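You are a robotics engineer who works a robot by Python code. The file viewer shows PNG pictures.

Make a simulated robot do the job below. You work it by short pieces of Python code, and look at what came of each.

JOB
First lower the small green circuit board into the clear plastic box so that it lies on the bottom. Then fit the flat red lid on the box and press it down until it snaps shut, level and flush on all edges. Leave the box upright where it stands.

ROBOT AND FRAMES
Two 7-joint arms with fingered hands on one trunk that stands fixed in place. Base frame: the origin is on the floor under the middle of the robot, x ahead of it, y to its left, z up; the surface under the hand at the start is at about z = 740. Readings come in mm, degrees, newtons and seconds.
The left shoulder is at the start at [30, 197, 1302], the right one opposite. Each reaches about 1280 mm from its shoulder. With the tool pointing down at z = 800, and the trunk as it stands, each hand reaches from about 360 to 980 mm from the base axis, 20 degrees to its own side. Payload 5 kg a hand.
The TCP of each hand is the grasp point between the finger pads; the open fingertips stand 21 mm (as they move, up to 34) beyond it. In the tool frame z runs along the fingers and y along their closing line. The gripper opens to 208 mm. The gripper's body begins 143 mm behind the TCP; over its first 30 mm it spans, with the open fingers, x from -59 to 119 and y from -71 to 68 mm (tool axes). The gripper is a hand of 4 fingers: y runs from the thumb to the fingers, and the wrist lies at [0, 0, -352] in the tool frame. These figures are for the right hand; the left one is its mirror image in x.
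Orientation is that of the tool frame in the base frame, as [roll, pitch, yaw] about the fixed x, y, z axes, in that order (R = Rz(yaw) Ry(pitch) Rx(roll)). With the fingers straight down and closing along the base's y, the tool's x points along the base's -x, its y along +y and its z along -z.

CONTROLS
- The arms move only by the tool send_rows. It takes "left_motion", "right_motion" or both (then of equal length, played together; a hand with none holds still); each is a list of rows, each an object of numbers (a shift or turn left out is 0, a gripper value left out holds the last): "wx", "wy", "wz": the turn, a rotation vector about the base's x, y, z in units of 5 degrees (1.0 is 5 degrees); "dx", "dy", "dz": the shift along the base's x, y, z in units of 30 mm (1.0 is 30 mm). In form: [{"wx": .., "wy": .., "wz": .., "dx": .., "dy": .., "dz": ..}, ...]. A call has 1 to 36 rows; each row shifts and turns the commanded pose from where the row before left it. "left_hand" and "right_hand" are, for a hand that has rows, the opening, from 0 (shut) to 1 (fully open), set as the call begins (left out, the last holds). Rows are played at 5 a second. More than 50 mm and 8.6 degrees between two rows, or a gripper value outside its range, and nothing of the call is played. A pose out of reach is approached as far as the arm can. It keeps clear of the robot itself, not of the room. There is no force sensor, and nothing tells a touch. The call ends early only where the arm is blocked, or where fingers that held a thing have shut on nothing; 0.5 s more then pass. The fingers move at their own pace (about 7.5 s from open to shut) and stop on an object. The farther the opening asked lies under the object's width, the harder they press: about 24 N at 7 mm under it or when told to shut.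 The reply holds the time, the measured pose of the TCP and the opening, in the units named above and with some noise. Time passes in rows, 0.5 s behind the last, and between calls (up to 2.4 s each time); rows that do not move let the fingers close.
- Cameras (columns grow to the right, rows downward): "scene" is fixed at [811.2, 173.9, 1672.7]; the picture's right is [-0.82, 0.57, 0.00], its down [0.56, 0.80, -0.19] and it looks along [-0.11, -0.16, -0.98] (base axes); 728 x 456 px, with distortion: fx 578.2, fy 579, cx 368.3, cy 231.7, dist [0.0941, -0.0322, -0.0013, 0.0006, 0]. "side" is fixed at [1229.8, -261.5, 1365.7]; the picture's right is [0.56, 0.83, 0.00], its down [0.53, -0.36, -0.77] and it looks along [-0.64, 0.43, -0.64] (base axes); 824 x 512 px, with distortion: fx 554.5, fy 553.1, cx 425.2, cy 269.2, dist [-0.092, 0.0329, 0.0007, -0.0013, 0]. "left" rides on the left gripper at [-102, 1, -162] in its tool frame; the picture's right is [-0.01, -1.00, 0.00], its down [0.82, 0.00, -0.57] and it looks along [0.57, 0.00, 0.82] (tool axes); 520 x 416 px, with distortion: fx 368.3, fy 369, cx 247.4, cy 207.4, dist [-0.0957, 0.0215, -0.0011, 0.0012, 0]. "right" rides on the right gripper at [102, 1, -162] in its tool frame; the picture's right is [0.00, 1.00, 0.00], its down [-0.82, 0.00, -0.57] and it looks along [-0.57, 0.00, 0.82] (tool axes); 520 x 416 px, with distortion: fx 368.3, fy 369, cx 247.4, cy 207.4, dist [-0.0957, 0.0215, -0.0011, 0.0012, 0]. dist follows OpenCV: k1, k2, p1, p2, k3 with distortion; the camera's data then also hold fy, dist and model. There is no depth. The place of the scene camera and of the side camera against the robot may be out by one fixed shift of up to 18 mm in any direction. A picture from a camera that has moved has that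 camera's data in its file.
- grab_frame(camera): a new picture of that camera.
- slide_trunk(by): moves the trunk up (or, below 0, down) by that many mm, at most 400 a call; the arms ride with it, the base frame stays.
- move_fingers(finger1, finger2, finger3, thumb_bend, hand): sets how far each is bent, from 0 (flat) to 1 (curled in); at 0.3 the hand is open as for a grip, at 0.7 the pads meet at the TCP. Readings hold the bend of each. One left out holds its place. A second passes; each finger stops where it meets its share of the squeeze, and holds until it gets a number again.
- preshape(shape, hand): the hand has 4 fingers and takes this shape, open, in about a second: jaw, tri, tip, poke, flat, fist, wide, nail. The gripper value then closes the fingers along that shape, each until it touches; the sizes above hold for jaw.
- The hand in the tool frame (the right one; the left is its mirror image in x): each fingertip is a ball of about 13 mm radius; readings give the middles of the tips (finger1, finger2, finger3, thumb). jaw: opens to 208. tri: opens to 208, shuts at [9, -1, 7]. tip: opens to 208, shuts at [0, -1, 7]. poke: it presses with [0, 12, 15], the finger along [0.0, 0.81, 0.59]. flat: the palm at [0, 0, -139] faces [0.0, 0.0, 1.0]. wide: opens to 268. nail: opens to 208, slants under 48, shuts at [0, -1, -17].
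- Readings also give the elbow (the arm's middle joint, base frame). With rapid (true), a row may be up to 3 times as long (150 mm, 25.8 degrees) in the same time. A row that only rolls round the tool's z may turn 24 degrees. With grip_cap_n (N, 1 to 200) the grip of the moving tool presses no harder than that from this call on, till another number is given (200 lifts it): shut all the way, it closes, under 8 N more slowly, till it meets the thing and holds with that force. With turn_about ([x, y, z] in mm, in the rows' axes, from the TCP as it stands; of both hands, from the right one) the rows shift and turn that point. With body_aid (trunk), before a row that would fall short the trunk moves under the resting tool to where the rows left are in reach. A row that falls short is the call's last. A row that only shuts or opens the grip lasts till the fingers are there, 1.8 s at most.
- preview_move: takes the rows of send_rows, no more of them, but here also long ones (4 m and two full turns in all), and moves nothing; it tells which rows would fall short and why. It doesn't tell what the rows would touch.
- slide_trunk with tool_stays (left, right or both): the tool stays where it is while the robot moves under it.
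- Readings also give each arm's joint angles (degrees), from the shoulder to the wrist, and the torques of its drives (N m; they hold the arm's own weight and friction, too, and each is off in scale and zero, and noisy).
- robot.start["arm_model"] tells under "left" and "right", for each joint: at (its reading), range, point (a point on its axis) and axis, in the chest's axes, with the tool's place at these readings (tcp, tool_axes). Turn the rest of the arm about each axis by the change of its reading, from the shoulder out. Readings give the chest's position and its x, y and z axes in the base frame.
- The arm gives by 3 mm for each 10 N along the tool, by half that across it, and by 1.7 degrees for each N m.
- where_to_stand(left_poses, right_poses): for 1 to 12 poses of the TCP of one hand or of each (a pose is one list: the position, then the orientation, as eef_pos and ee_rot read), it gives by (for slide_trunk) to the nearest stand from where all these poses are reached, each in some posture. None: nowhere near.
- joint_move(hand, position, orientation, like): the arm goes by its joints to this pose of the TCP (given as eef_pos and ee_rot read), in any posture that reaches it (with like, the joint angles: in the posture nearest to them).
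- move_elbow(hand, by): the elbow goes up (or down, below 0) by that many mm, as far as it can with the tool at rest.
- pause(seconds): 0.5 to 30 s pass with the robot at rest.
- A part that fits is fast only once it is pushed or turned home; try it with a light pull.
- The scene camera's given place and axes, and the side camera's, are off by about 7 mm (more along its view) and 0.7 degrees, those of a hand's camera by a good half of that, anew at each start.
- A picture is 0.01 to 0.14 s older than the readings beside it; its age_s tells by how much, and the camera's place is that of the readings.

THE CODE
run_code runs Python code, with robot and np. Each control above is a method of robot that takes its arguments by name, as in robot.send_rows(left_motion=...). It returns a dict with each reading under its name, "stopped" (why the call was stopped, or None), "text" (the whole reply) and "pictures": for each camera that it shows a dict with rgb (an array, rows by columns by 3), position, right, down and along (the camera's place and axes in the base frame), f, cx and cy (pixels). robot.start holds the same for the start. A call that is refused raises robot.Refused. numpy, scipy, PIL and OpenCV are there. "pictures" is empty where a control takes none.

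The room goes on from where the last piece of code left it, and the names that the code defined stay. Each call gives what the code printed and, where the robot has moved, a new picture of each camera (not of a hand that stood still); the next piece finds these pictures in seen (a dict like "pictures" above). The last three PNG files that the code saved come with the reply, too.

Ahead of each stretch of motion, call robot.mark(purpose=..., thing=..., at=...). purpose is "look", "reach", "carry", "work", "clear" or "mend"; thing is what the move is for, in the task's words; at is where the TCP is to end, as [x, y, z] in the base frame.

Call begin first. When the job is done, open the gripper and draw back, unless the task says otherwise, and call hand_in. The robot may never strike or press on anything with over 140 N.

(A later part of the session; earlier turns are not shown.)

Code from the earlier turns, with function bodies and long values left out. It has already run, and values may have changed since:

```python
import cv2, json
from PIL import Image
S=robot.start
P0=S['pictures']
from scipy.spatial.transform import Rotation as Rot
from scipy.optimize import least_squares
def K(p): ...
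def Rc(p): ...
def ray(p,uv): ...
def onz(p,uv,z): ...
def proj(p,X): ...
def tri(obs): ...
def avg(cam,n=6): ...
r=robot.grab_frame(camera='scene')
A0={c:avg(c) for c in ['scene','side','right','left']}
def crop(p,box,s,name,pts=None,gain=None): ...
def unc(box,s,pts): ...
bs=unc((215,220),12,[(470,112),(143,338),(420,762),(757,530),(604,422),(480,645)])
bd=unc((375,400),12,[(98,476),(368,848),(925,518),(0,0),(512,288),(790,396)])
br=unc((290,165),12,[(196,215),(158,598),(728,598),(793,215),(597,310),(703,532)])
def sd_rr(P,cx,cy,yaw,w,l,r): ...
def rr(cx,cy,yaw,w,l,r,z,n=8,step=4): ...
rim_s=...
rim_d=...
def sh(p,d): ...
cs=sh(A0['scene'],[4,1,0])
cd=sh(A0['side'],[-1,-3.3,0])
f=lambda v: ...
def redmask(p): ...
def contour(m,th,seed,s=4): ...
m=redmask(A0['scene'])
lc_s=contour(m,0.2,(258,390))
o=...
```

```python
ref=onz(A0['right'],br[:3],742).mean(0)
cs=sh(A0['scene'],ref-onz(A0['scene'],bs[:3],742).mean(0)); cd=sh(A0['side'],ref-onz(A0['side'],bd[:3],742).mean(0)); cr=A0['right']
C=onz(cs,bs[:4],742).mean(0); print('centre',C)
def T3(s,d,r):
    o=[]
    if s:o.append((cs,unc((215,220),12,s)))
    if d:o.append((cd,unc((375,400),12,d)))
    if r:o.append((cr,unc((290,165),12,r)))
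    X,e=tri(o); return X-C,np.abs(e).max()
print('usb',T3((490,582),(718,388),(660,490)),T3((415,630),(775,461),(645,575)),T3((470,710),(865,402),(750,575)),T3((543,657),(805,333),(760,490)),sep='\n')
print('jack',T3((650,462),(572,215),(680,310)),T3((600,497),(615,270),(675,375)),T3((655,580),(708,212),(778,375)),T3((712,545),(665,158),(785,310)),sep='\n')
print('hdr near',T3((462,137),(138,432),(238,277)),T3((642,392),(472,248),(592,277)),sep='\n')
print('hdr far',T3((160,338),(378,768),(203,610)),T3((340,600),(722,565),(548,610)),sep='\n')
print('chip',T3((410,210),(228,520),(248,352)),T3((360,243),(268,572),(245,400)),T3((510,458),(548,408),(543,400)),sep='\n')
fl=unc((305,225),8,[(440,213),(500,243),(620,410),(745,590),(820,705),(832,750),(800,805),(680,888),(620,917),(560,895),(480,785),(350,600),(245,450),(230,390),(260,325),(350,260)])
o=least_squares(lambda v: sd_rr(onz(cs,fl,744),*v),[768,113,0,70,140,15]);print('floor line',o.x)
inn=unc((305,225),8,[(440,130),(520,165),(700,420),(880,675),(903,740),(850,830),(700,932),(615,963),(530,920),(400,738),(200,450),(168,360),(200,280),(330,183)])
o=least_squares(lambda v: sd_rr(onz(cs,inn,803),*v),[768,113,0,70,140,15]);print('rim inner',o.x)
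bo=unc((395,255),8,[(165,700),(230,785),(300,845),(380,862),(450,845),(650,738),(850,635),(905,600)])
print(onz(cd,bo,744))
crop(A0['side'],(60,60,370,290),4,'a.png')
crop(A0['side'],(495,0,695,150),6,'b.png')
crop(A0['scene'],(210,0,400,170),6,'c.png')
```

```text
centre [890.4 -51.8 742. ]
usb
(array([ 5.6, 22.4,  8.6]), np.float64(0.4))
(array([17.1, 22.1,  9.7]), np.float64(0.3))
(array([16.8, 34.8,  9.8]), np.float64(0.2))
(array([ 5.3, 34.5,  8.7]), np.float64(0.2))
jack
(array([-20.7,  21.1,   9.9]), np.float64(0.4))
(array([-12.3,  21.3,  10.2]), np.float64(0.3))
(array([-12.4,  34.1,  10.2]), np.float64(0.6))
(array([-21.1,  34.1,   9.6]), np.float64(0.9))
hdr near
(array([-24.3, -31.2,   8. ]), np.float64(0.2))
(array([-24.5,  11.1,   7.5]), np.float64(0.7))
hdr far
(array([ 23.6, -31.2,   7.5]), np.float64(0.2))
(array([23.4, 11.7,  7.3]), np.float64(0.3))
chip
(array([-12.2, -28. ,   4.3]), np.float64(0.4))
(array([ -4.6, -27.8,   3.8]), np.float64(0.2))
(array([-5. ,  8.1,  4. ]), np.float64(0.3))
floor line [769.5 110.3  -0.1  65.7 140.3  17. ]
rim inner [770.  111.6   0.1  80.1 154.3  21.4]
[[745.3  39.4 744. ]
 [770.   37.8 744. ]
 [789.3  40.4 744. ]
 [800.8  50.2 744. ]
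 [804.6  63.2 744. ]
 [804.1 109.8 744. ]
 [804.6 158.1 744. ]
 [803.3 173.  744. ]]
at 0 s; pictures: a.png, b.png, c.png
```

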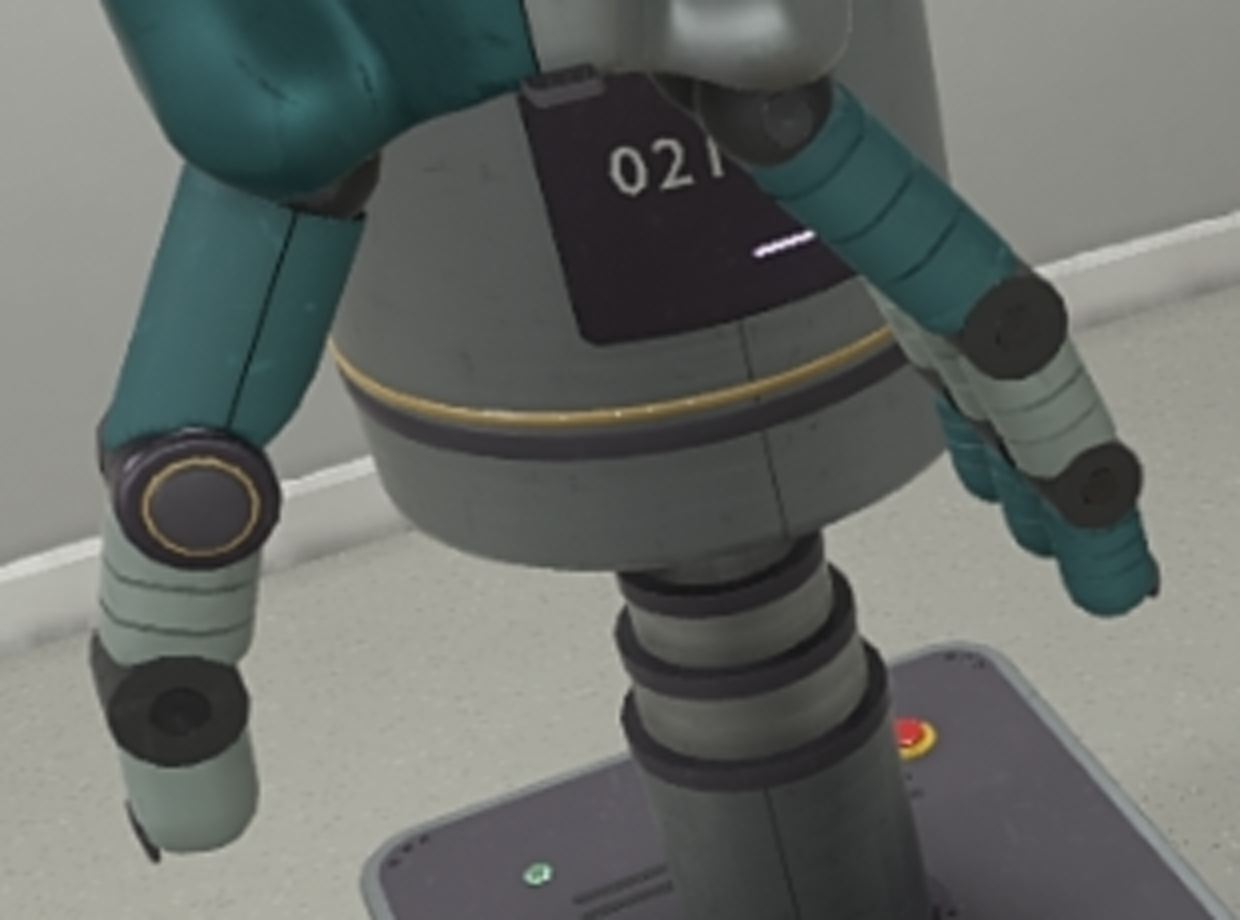

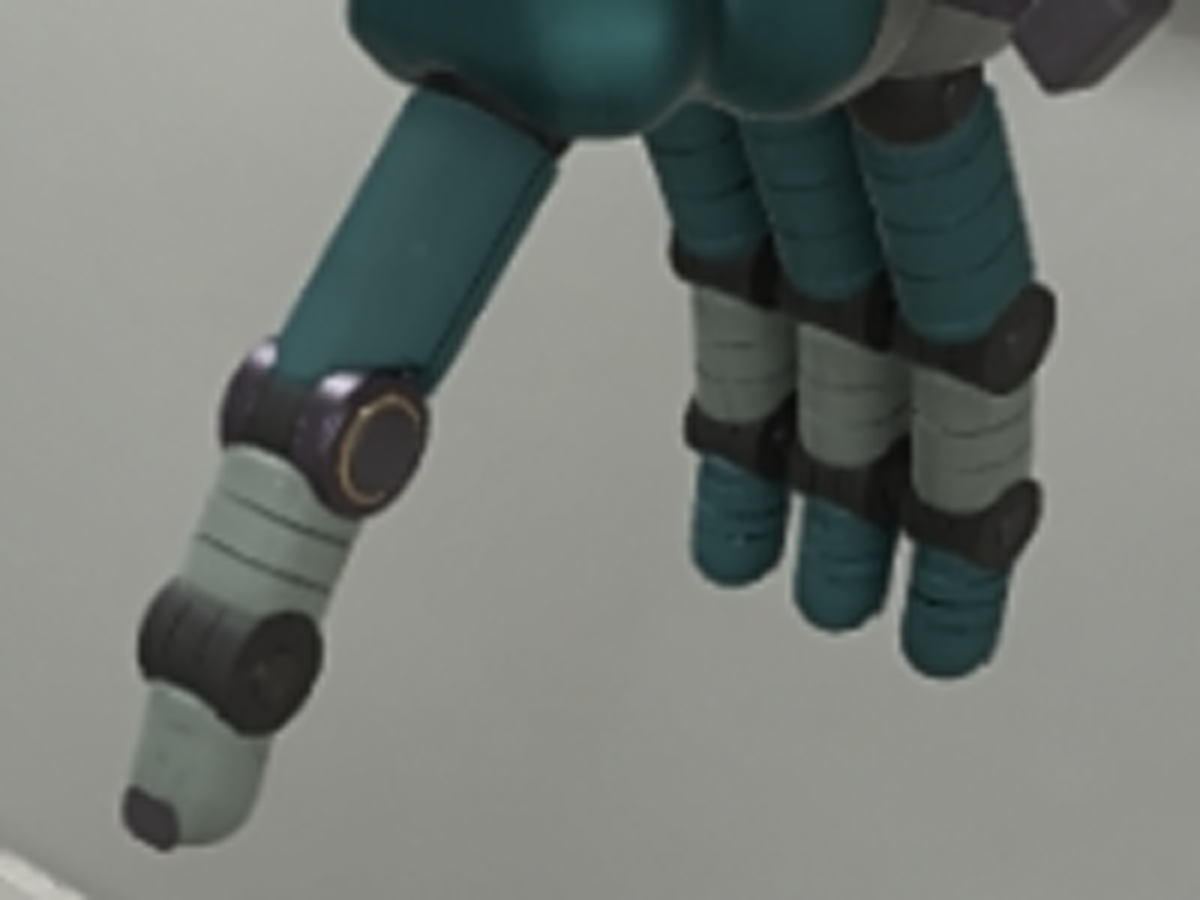

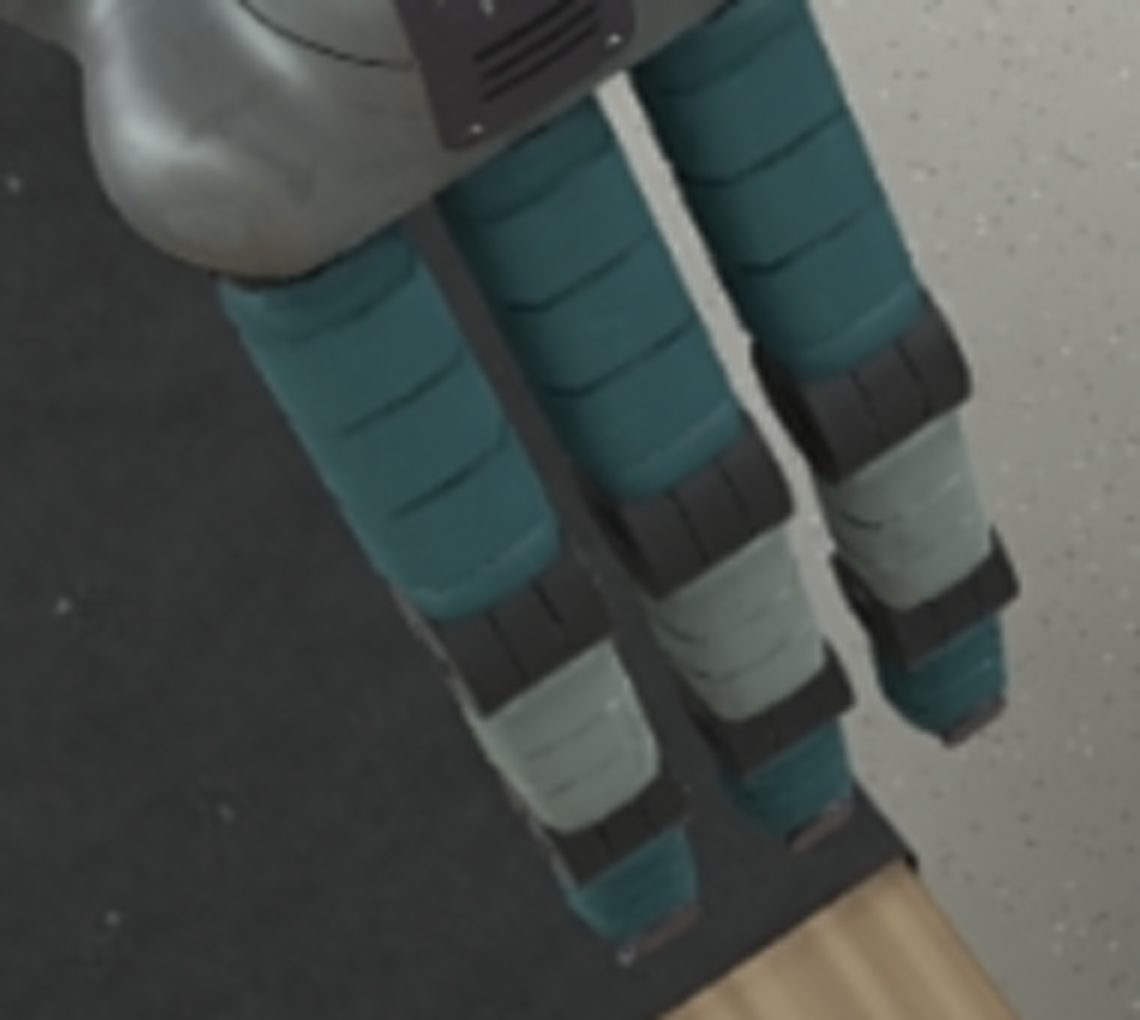

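```python
def Rof(e): return Rot.from_euler('xyz',e,degrees=True)
R0=Rof([180,0,180])
def lean(th,yaw=0): return Rot.from_euler('z',yaw,degrees=True)*Rot.from_euler('y',-th,degrees=True)*R0
cmd={h:[np.array(S[h+'_eef_pos'],float),Rof(S[h+'_ee_rot'])] for h in ['left','right']}
def ease(n):
    t=np.linspace(0,1,n+1); return t*t*(3-2*t)
def path(h,p,R=None,n=10,via=()):
    p0,Ra=cmd[h]; R=Ra if R is None else R
    ctrl=np.array([p0,*via,p],float); rv=(R*Ra.inv()).as_rotvec()
    P=[];Rs=[]
    for s in ease(n):
        c=ctrl.copy()
        while len(c)>1: c=c[:-1]*(1-s)+c[1:]*s
        P.append(c[0]); Rs.append(Rot.from_rotvec(rv*s)*Ra)
    return P,Rs
def rows(P,Rs):
    out=[]
    for i in range(1,len(P)):
        d=(P[i]-P[i-1])/30; w=np.degrees((Rs[i]*Rs[i-1].inv()).as_rotvec())/5
        out.append(dict(dx=float(d[0]),dy=float(d[1]),dz=float(d[2]),wx=float(w[0]),wy=float(w[1]),wz=float(w[2])))
    return out
LOG=[]
def rep(r,h):
    LOG.append(r)
    print('t',r['time_s'],'stopped',r['stopped'],'cmd',cmd[h][0],cmd[h][1].as_euler('xyz',degrees=True))
    for k in ['eef_pos','ee_rot','width','bend','fingertips','joint angles','joint torques']: print(' ',k,r[h+'_'+k])
    print('  tips base',tips(r,h).round(1).tolist())
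def tips(r,h): return Rof(r[h+'_ee_rot']).apply(np.array(r[h+'_fingertips']))+np.array(r[h+'_eef_pos'])
def play(h,P,Rs,w=None,**kw):
    a={h+'_motion':rows(P,Rs)}
    if w is not None: a[h+'_hand']=w/208
    r=robot.send_rows(**a,**kw); cmd[h]=[P[-1],Rs[-1]]; rep(r,h); return r
P,Rs=path('right',[897,-23.5,815],lean(7),n=32,via=[[880,-35,930]])
print(robot.preview_move(right_motion=rows(P,Rs))['text'])
P2,Rs2=path('left',[988,132,768],lean(16),n=24,via=[[970,150,900]])
print(robot.preview_move(left_motion=rows(P2,Rs2))['text'])
```

```text
every row is in reach
right fingertips at the last pose, as now bent (base frame): [[860.0, 92.0, 803.0], [896.0, 92.0, 808.0], [933.0, 92.0, 813.0], [896.0, -143.0, 811.0]]
every row is in reach
left fingertips at the last pose, as now bent (base frame): [[1024.0, 247.0, 773.0], [989.0, 247.0, 762.0], [953.0, 247.0, 752.0], [988.0, 10.0, 764.0]]
at 0 s; pictures: scene, side
```

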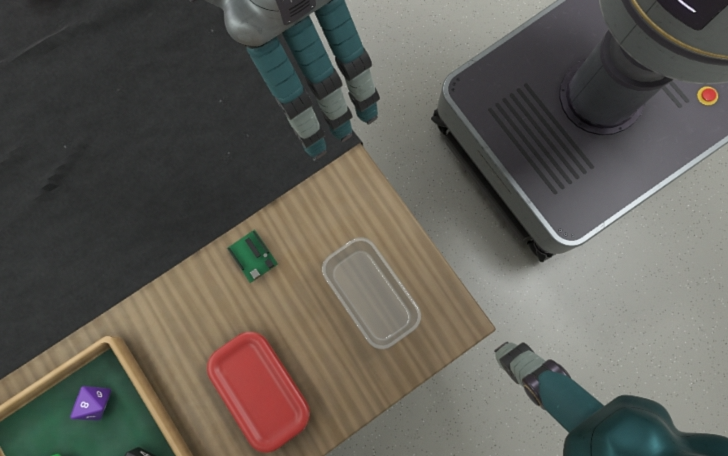

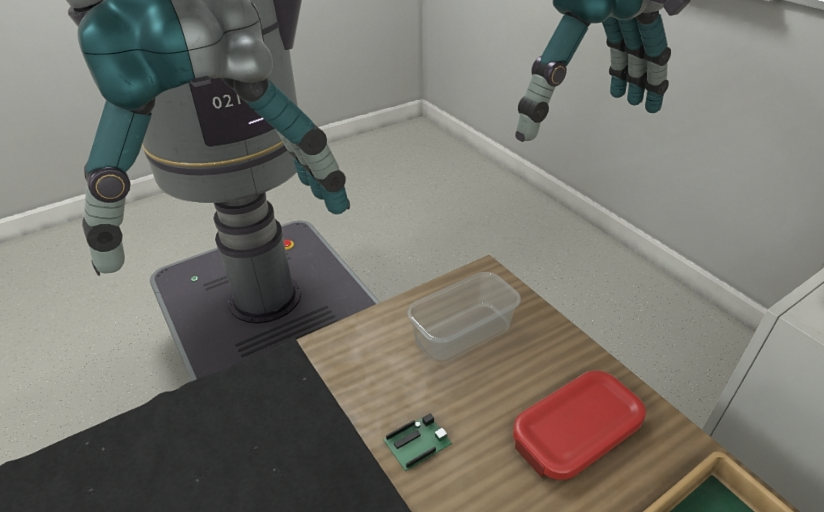

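```python
robot.mark(purpose='reach',thing='small green circuit board',at=[898,-23.5,768])
r=robot.preshape(shape='tip',hand='right'); rep(r,'right')
r=play('right',P,Rs,w=26)
A1={c:avg(c) for c in ['scene','side','right']}; r1=r
```

```text
t 0.9 stopped None cmd [ 698.7 -168.7 1020.4] [ 180.     0.  -179.9]
  eef_pos [698.2, -168.9, 1020.4]
  ee_rot [180.0, 0.0, -179.9]
  width 208.1
  bend [0.0, 0.3, 0.0, 0.22]
  fingertips [[36.7, 163.6, -19.0], [0.2, 115.8, 8.5], [-37.1, 162.8, -19.0], [-0.6, -119.9, 5.8]]
  joint angles [-6.0, 38.0, -2.1, 98.3, -25.5, 48.1, -67.8]
  joint torques [-17.03, -47.33, 10.88, -15.43, 0.1, 0.31, -0.19]
  tips base [[661.2, -5.4, 1039.4], [697.8, -53.1, 1011.9], [735.0, -6.0, 1039.4], [699.0, -288.8, 1014.6]]
t 8.6 stopped None cmd [897.  -23.5 815. ] [ 180.    7. -180.]
  eef_pos [895.2, -23.2, 817.0]
  ee_rot [-179.9, 7.0, 179.8]
  width 25.5
  bend [0.0, 0.65, 0.0, 0.65]
  fingertips [[36.4, 164.4, -20.2], [-0.3, 26.2, 8.9], [-36.6, 163.7, -20.1], [-0.4, -27.5, 5.9]]
  joint angles [-9.2, 74.4, -2.0, 58.3, -26.8, 46.2, -63.8]
  joint torques [-20.77, -66.0, 7.89, -18.2, -0.17, -0.54, -0.18]
  tips base [[857.2, 141.4, 832.3], [896.7, 3.0, 808.2], [929.7, 140.4, 841.1], [896.2, -50.7, 811.2]]
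at 9 s; pictures: scene, right, side
```

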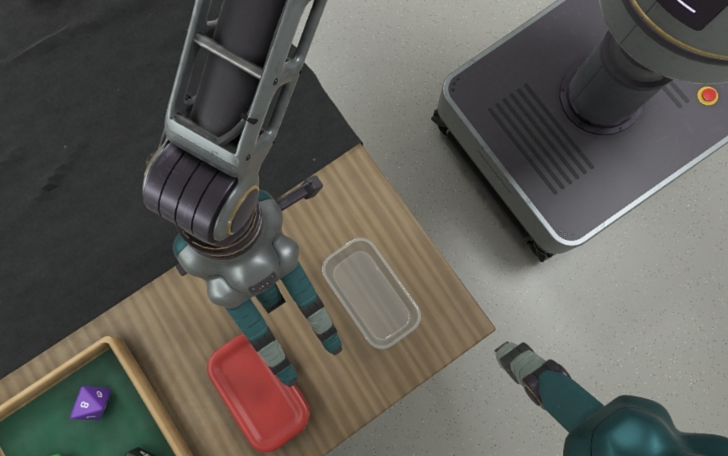

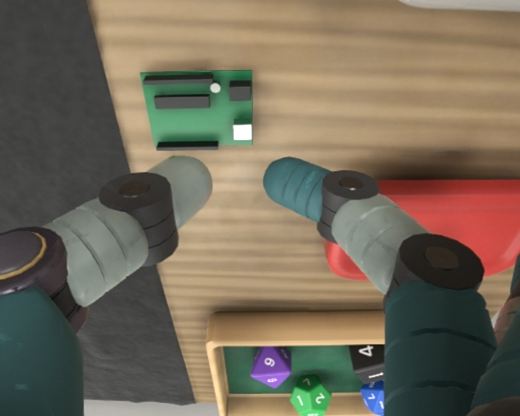

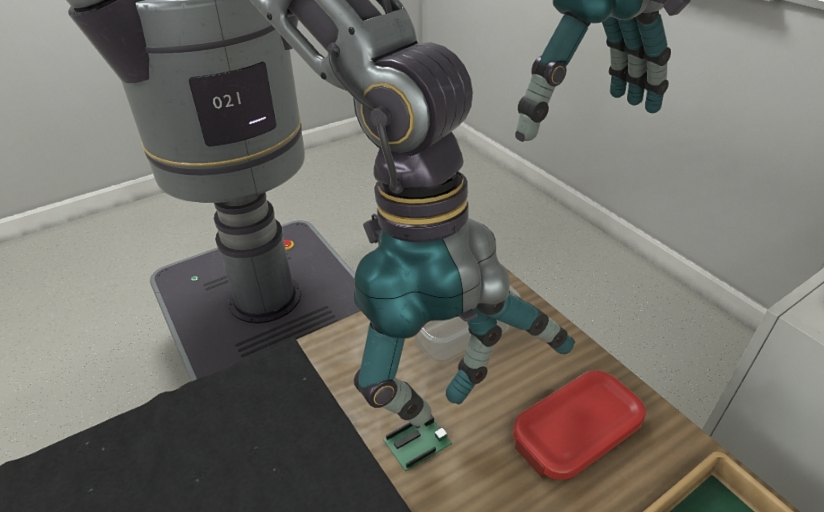

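```python
crop(A1['right'],(120,55,340,225),5,'a.png',pts=[proj(A1['right'],tips(r1,'right')[[1,3]])])
crop(A1['side'],(340,290,590,480),5,'b.png',pts=[proj(cd,tips(r1,'right'))])
crop(A1['right'],(0,0,520,416),2,'c.png')
def totool(r,h,X): return Rof(r[h+'_ee_rot']).inv().apply(np.array(X)-np.array(r[h+'_eef_pos']))
def on_toolx(p,r,h,uv,x):
    o=totool(r,h,p['position']); d=Rof(r[h+'_ee_rot']).inv().apply(ray(p,uv)); return o+d*((x-o[0])/d[:,:1])
print(on_toolx(A1['right'],r1,'right',[(136,188),(12,255)],19), on_toolx(A1['right'],r1,'right',[(348,182),(440,256)],16))
print(on_toolx(cd,r1,'right',[(411,413),(383,396)],-19), on_toolx(cd,r1,'right',[(479,374),(494,337)],-16))
print(A1['right']['position'],totool(r1,'right',A1['right']['position']))
```

```text
[[ 19.  -47.9 -31. ]
 [ 19.  -80.4 -73.5]] [[ 16.   44.1 -21.5]
 [ 16.   65.2 -70.7]]
[[-19.  -49.1 -23.6]
 [-19.  -79.6 -70.9]] [[-16.   49.9 -23.2]
 [-16.   72.8 -70.1]]
[776.3 -22.9 965.9] [  99.9   -0.4 -162.3]
at 9 s; pictures: a.png, b.png, c.png
```

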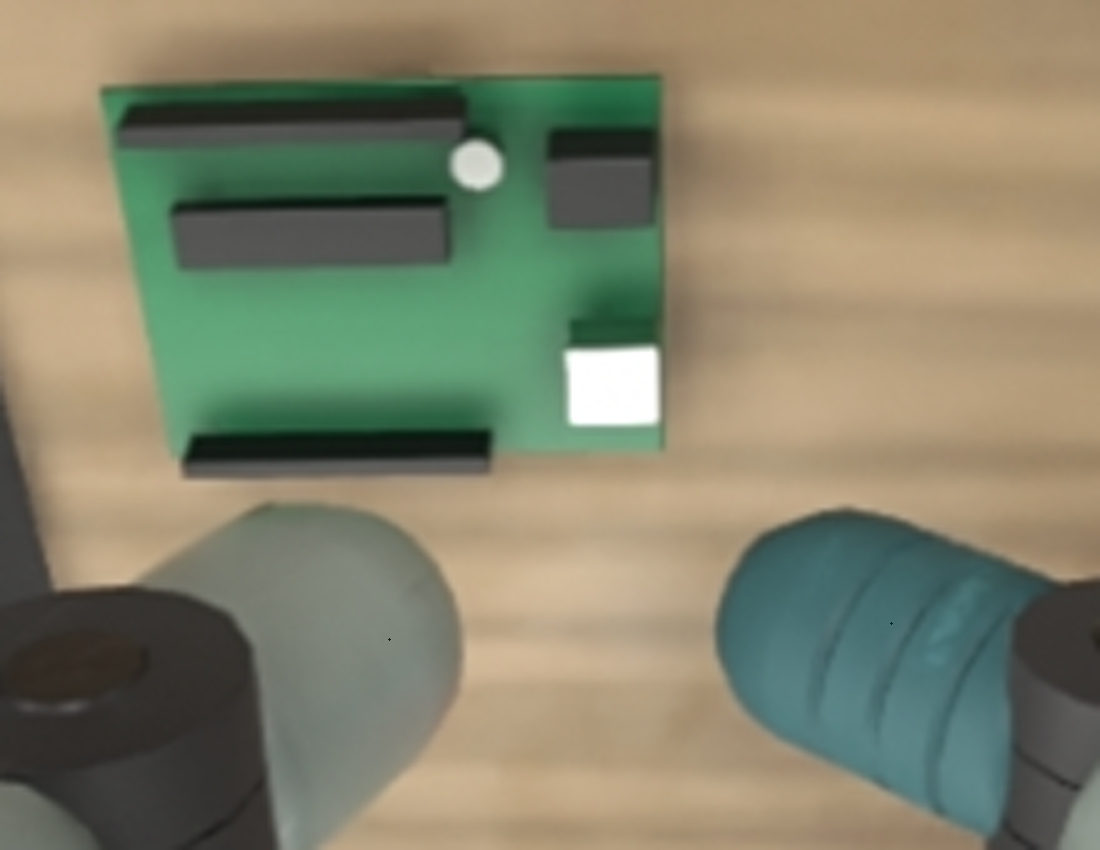

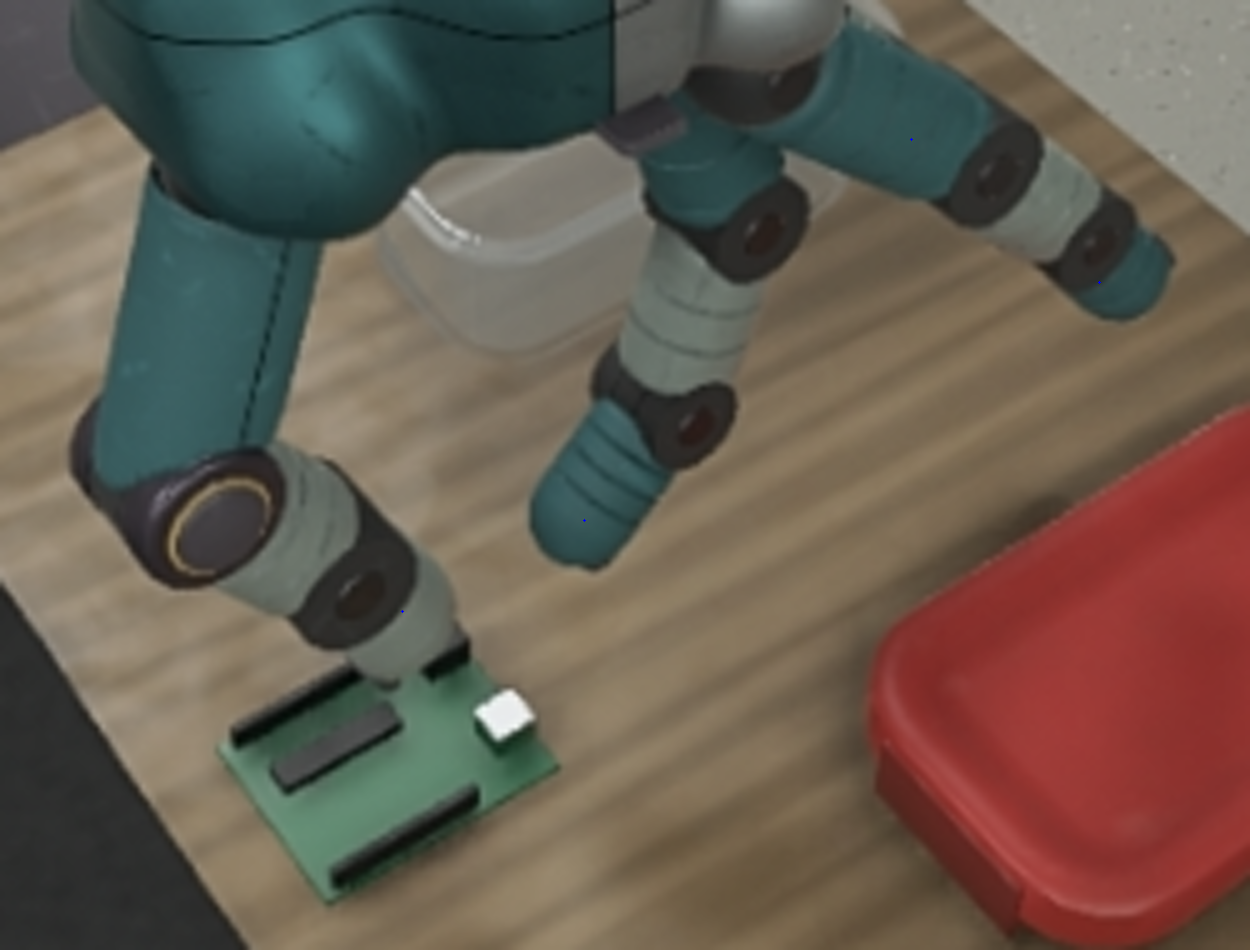

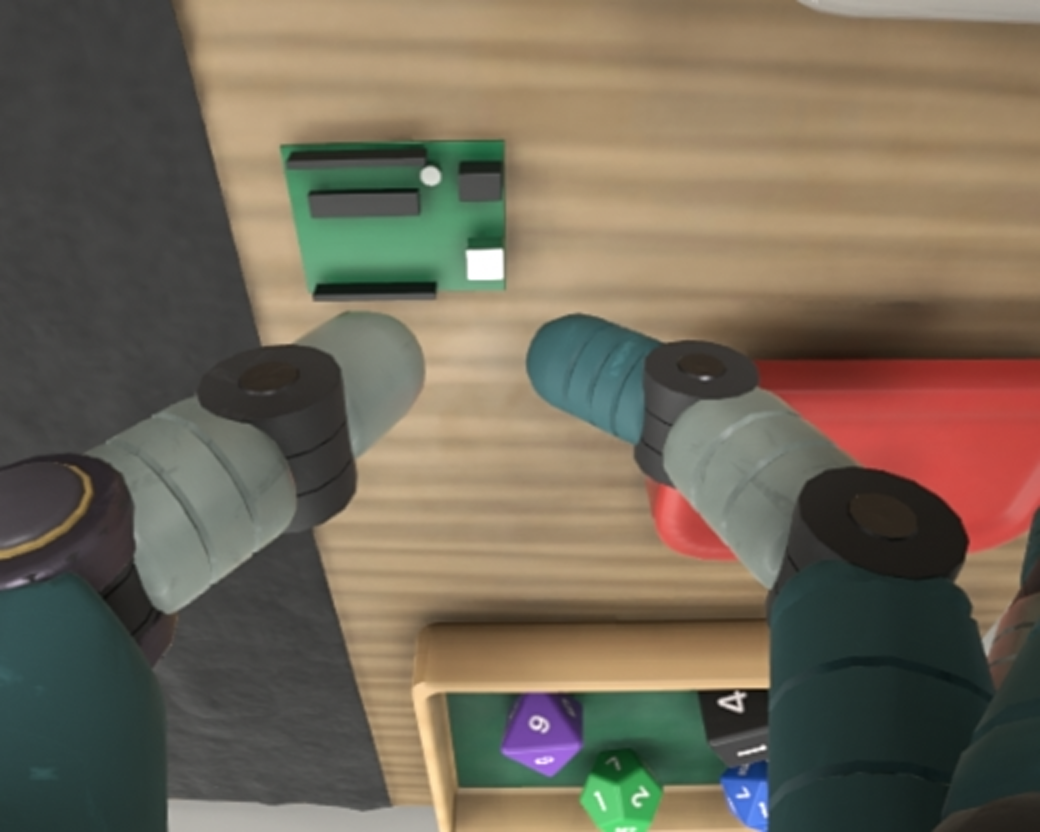

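```python
g=robot.grab_frame(camera='right'); print(g.keys())
for i in range(4): print(robot.grab_frame(camera='right')['pictures']['right']['position'])
print(seen['right']['position'], r1['pictures'].keys())
crop(A0['right'],(390,70,520,290),5,'a.png',pts=[proj(A0['right'],tips(S,'right'))])
im=np.hstack([cv2.resize(A0['left']['rgb'][70:290,0:90],None,fx=5,fy=5,interpolation=cv2.INTER_CUBIC),cv2.resize(A0['left']['rgb'][70:290,420:520],None,fx=5,fy=5,interpolation=cv2.INTER_CUBIC),cv2.resize(A0['right']['rgb'][70:290,0:70],None,fx=5,fy=5,interpolation=cv2.INTER_CUBIC)])
Image.fromarray(im).save('b.png')
crop(A0['scene'],(470,310,580,410),8,'c.png',pts=[proj(cs,tips(S,'left'))])
```

```text
dict_keys(['stopped', 'text', 'taken', 'pictures'])
[776.3 -22.9 965.9]
[776.3 -22.9 965.9]
[776.3 -22.9 965.9]
[776.3 -22.9 965.9]
[776.3 -22.9 965.9] dict_keys([])
at 9 s; pictures: a.png, b.png, c.png
```

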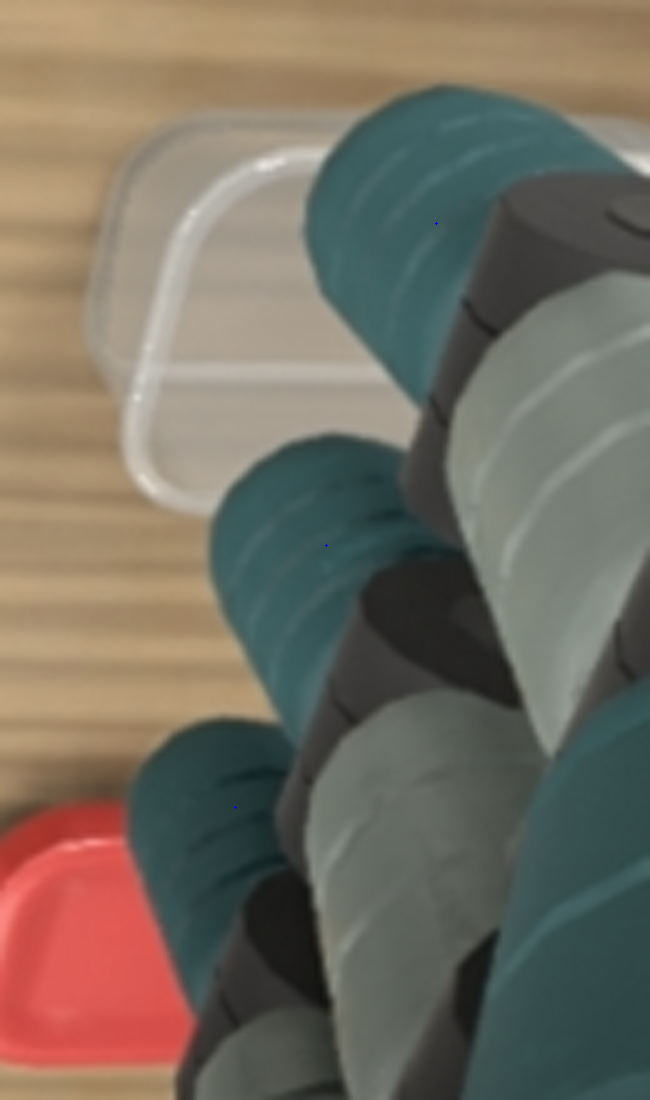

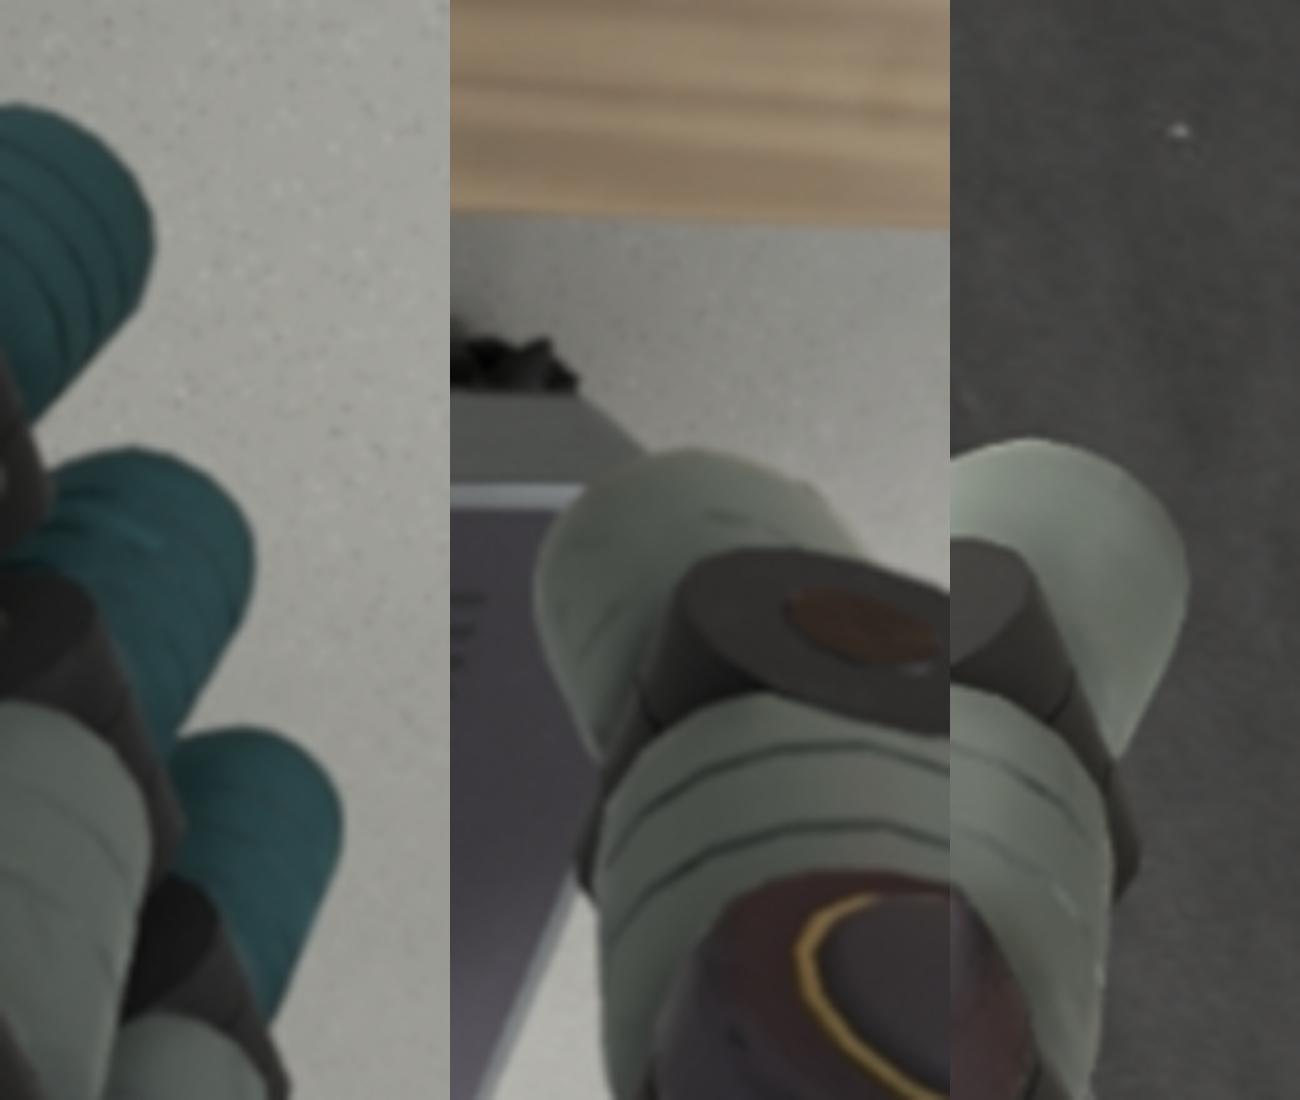

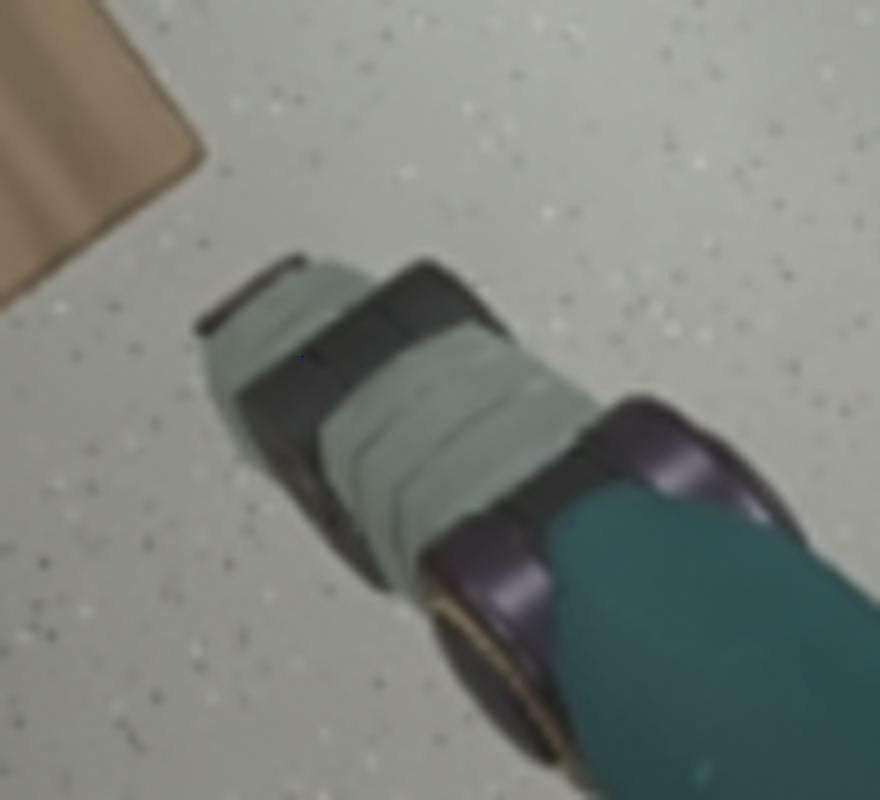

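```python
np.set_printoptions(precision=2,suppress=True,linewidth=150)
MT={}
for h in ['left','right']:
    Rt=Rof(S[h+'_ee_rot']).as_matrix()
    MT[h]=(totool(S,h,P0[h]['position']),Rc(P0[h])@Rt); print(MT[h][0],(MT[h][1]*1000).round())
def toolpose(p,h):
    Rt=Rc(p).T@MT[h][1]; return np.array(p['position'])-Rt@MT[h][0],Rot.from_matrix(Rt)
for p in [A0['right'],A1['right'],seen['right']]:
    t,R=toolpose(p,'right'); print(t,R.as_euler('xyz',degrees=True),proj(p,R.apply(np.array(r1['right_fingertips'])[[1,3]])+t),p['age_s'],p['cx'])
print(unc((120,55),5,[(836,628),(325,641)]))
print(r1['text'])
B=avg('right',3)
crop(B,(120,55,340,225),5,'a.png',pts=[proj(B,R.apply(np.array(r1['right_fingertips'])[[1,3]])+t)])
```

```text
[-102.1    -0.74 -162.5 ] [[   -4. -1000.    -2.]
 [  820.    -3.  -572.]
 [  572.    -4.   820.]]
[ 101.3     1.18 -164.1 ] [[  -6. 1000.    1.]
 [-821.   -4. -570.]
 [-570.   -4.  821.]]
[ 698.7 -168.7 1020.4] [-180.     0.  -179.9] [[294.71 179.16]
 [195.43 182.65]] 0.051 247.4
[896.66 -24.62 815.23] [-179.86    6.93  179.94] [[294.71 179.16]
 [195.43 182.65]] 0.03 247.4
[896.66 -24.62 815.23] [-179.86    6.93  179.94] [[294.71 179.16]
 [195.43 182.65]] 0.03 247.4
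[[286.8 180.2]
 [184.6 182.8]]
time_s: 8.6
left_eef_pos: [693.9, 390.8, 1002.5]
left_ee_rot: [180.0, -0.1, 179.9]
left_width: 208.0
left_shape: jaw
left_bend: [0.3, 0.3, 0.3, 0.3]
left_fingertips: [[-37.6, 115.9, 7.4], [0.4, 117.2, 8.1], [36.8, 117.1, 8.0], [0.3, -119.8, 6.1]]
left_joint angles: [8.4, 35.0, -7.3, 94.7, -21.1, 47.2, 89.6]
left_joint torques: [-13.04, -52.15, 5.93, -16.84, -0.35, -0.28, -0.19]
left_elbow: [334.6, 370.9, 1629.3]
right_eef_pos: [895.2, -23.2, 817.0]
right_ee_rot: [-179.9, 7.0, 179.8]
right_width: 25.5
right_shape: tip
right_bend: [0.0, 0.65, 0.0, 0.65]
right_fingertips: [[36.4, 164.4, -20.2], [-0.3, 26.2, 8.9], [-36.6, 163.7, -20.1], [-0.4, -27.5, 5.9]]
right_joint angles: [-9.2, 74.4, -2.0, 58.3, -26.8, 46.2, -63.8]
right_joint torques: [-20.77, -66.0, 7.89, -18.2, -0.17, -0.54, -0.18]
right_elbow: [497.2, -153.9, 1408.4]
right joints allow a turn about the tool's z of: [270.0, -120.0]
trunk travel left (down, up): [-154.0, 336.0]
chest position: [5.9, 1.7, 1299.9]
chest axes: [[1.0, 0.0, -0.0049], [0.0, 1.0, -0.0014], [0.0049, 0.0014, 1.0]]
at 9 s; pictures: a.png
```

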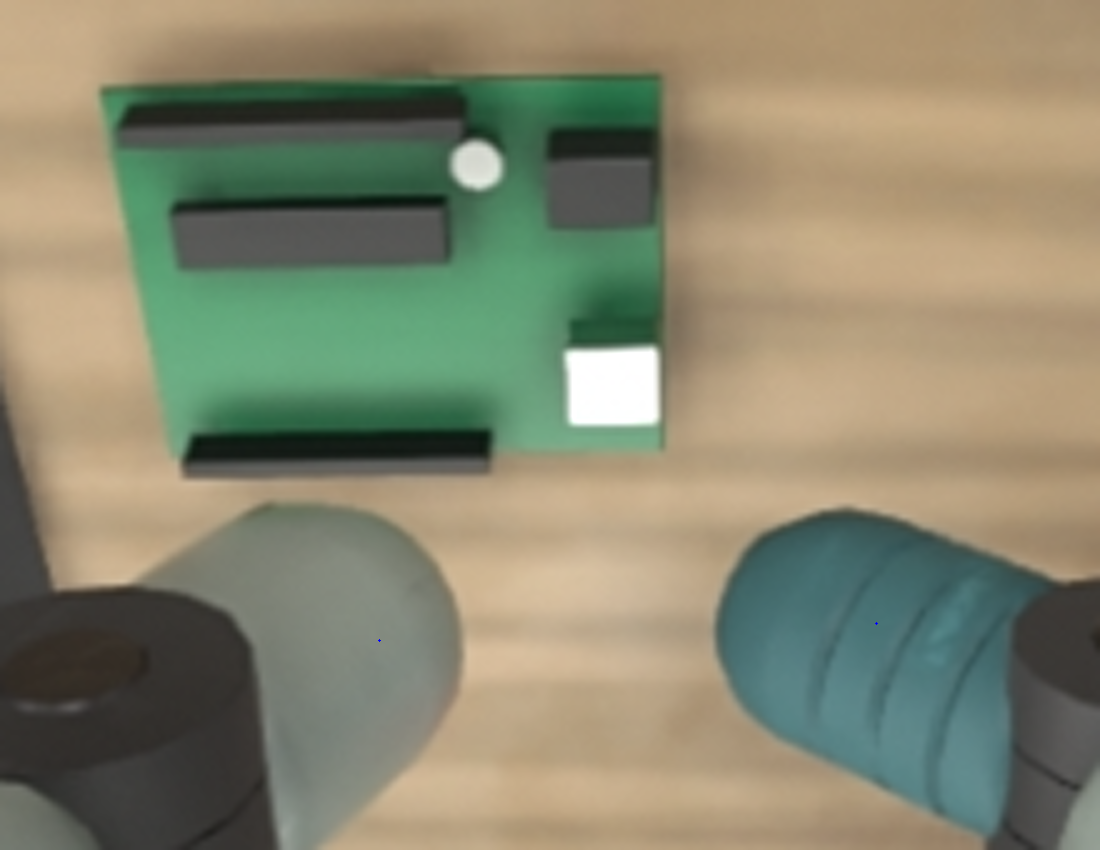

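```python
def tipsP(p,r,h):
    t,R=toolpose(p,h); return R.apply(np.array(r[h+'_fingertips']))+t
NOM={'right':np.array([[37,116.5,8.3],[0,116.5,8.3],[-37,116.5,8.3],[0,-119.2,6]]),'left':np.array([[-37,116.7,8],[0,116.7,8],[37,116.7,8],[0,-119.3,6]])}
tR0=tipsP(A0['right'],{'right_fingertips':NOM['right']},'right'); tL0=tipsP(A0['left'],{'left_fingertips':NOM['left']},'left'); tR1=tipsP(A1['right'],r1,'right')
RAD=[13,13,13,15]
SIL=[]
def sil(cam,p,T,i,box,s,pts): SIL.append((cam,p,T[i],RAD[i],unc(box,s,pts)))
sil('right',A0['right'],tR0,0,(390,70),5,[(305,235),(318,175),(355,122),(400,95),(445,85)])
sil('right',A0['right'],tR0,1,(390,70),5,[(210,550),(222,500),(260,457),(300,438),(335,433)])
sil('right',A0['right'],tR0,2,(390,70),5,[(128,815),(138,775),(175,735),(225,717)])
sil('right',A0['right'],tR0,3,(-190,70),5,[(1030,437),(1090,450),(1150,493),(1180,545),(1189,585)])
sil('right',A1['right'],tR1,1,(120,55),5,[(716,630),(730,570),(775,528),(840,508),(735,695)])
sil('right',A1['right'],tR1,3,(120,55),5,[(463,645),(445,575),(395,522),(330,504),(450,705)])
sil('left',A0['left'],tL0,0,(0,70),5,[(20,104),(80,122),(130,170),(155,235)])
sil('left',A0['left'],tL0,1,(0,70),5,[(135,446),(195,466),(240,512),(256,565)])
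sil('left',A0['left'],tL0,2,(0,70),5,[(245,725),(300,743),(335,785),(344,825)])
sil('left',A0['left'],tL0,3,(330,70),5,[(690,448),(620,465),(560,520),(533,590)])
sil('side',A0['side'],tR1,1,(340,290),5,[(530,515),(538,548),(565,566),(590,569)])
sil('side',A0['side'],tR1,2,(340,290),5,[(1090,312),(1120,322),(1150,310)])
sil('side',A0['side'],tR0,3,(60,60),4,[(258,795),(240,835),(195,853)])
sil('side',A0['side'],tR0,2,(60,60),4,[(1062,575),(1080,605),(1110,617),(1140,606)])
sil('side',A0['side'],tL0,3,(495,0),6,[(258,800),(235,832),(195,845)])
sil('side',A0['side'],tL0,2,(495,0),6,[(692,545),(705,575),(735,586),(765,575)])
sil('side',A0['side'],tL0,1,(495,0),6,[(795,590),(808,620),(838,632),(870,618)])
sil('side',A0['side'],tL0,0,(495,0),6,[(902,635),(918,667),(950,679),(980,665)])
OBS={}
def ob(name,cam,p,uv,w=1): OBS.setdefault(name,[]).append((cam,p,np.array(uv,float),w))
b1=unc((120,55),5,[(101,88),(170,457),(664,450),(662,74),(477,165),(613,386)])
for i,n in enumerate(['c1','c2','c3','c4','cap','usb']):
    ob(n,'scene',A0['scene'],bs[i]); ob(n,'right',A0['right'],br[i]); ob(n,'right',A1['right'],b1[i])
    if i!=3: ob(n,'side',A0['side'],bd[i])
ob('tc','scene',A0['scene'],unc((470,310),8,(207,154))); ob('tc','side',A0['side'],unc((370,250),4,(478,17))); ob('tc','left',A0['left'],unc((330,0),6,(132,663)))
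ob('jack','scene',A0['scene'],unc((215,220),12,(654,521)));ob('jack','side',A0['side'],unc((375,400),12,(640,214)));ob('jack','right',A0['right'],unc((290,165),12,(729,342)));ob('jack','right',A1['right'],unc((120,55),5,(600,193)))
CAMS=['scene','side','right','left']
def fix(p,e):
    q=dict(p); M=Rc(p); q['position']=np.array(p['position'])+e[:3]@M
    M2=Rot.from_rotvec(np.radians(e[3:6])).as_matrix()@M; q['right'],q['down'],q['along']=M2; return q
def bundle(extra=None):
    names=list(OBS); X0=np.array([tri([(p,uv) for c,p,uv,w in OBS[n]])[0] for n in names])
    def res(v,show=False):
        E={c:v[6*i:6*i+6] for i,c in enumerate(CAMS)}; shf=v[24:27]; X=v[27:].reshape(-1,3); out=[]
        for c in CAMS:
            if c in('scene','side'): out+=[(E[c][:3]-Rc(A0[c])@shf)/[4,4,7],E[c][3:]/0.45]
            else: out+=[E[c][:3]/[2.5,2.5,4],E[c][3:]/0.28]
        out.append(shf/8)
        for c,p,T,rad,uv in SIL:
            q=fix(p,E[c]); d=ray(q,uv); w=T-q['position']; e=np.linalg.norm(np.cross(d,w),axis=1)-rad
            out.append(e/(0.9 if c in('left','right') else 1.5))
            if show: print(c,e)
        for n,x in zip(names,X):
            es=[]
            for c,p,uv,w in OBS[n]:
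                e=proj(fix(p,E[c]),x)[0]-uv; es.append(e); out.append(e*w/0.6)
            if show: print(n,x,np.round(es,1).tolist())
        D=dict(zip(names,X)); zb=np.mean([D[k][2] for k in ['c1','c2','c3','c4']])
        out.append([(D['tc'][2]+1.6-zb)/1.0])
        return np.concatenate(out)
    o=least_squares(res,np.r_[np.zeros(27),X0.ravel()]); res(o.x,True)
    cov=np.linalg.inv(o.jac.T@o.jac); print('sd',np.sqrt(np.diag(cov))[27:30])
    E={c:o.x[6*i:6*i+6] for i,c in enumerate(CAMS)}; print(E)
    return E,dict(zip(names,o.x[27:].reshape(-1,3)))
E,D=bundle()
```

```text
right [-0.09 -0.14  0.06 -0.1  -0.39]
right [-0.41 -0.15 -0.09 -0.16 -0.31]
right [-0.69 -0.48 -0.41 -0.32]
right [-0.08 -0.07 -0.03  0.18  0.63]
right [ 0.01  0.09 -0.47 -0.5  -0.03]
right [-0.53 -0.29 -0.04 -0.24 -0.63]
left [-0.22  0.27  0.19  0.22]
left [-0.12 -0.19 -0.28 -0.25]
left [-0.    0.1  -0.25 -0.55]
left [-0.32 -0.03  0.04  0.75]
side [-0.34 -0.44 -1.33 -1.23]
side [-3.69 -1.29  0.82]
side [-4.43 -0.06  3.79]
side [ 3.11  1.38 -0.25 -2.11]
side [ 3.22 -2.35 -8.29]
side [ 1.33 -7.47 -3.67  4.95]
side [ 0.33 -8.2  -3.88  5.1 ]
side [ 0.05 -8.63 -2.95  5.12]
c1 [864.65 -84.88 741.88] [[0.2, 0.7], [0.2, 0.6], [-0.5, -0.2], [0.1, -0.2]]
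c2 [917.33 -85.26 742.1 ] [[-0.2, 0.3], [0.1, -0.3], [-0.2, 0.2], [-0.0, -0.4]]
c3 [917.28 -16.35 742.18] [[0.3, -0.3], [-0.6, -0.5], [0.4, 0.6], [-0.3, -0.2]]
c4 [863.38 -16.66 744.26] [[0.1, -0.8], [0.0, 0.6], [0.2, -0.0]]
cap [872.77 -38.86 748.24] [[-0.1, 0.1], [0.1, 0.1], [0.2, 0.0], [-0.4, 0.1]]
usb [901.97 -23.03 750.55] [[0.0, -0.1], [-0.2, -0.2], [0.2, 0.2], [-0.3, 0.0]]
tc [642.07 268.68 744.02] [[0.4, 0.4], [-1.0, 2.3], [-0.6, 0.2]]
jack [874.76 -23.95 752.  ] [[-0.6, -0.2], [-0.6, 0.2], [0.1, 0.1], [0.4, -0.0]]
sd [0.59 0.47 1.09]
{'scene': array([-10.3 ,  -3.31,   3.66,   0.51,  -0.25,  -0.35]), 'side': array([-12.45,  25.19,   8.18,  -1.47,  -0.8 ,   0.03]), 'right': array([ 5.58, -2.31,  8.28,  0.3 ,  0.27, -0.02]), 'left': array([ 2.02, -1.91,  7.89,  0.13,  0.27,  0.16])}
at 9 s; pictures: none, as the robot has not moved
```

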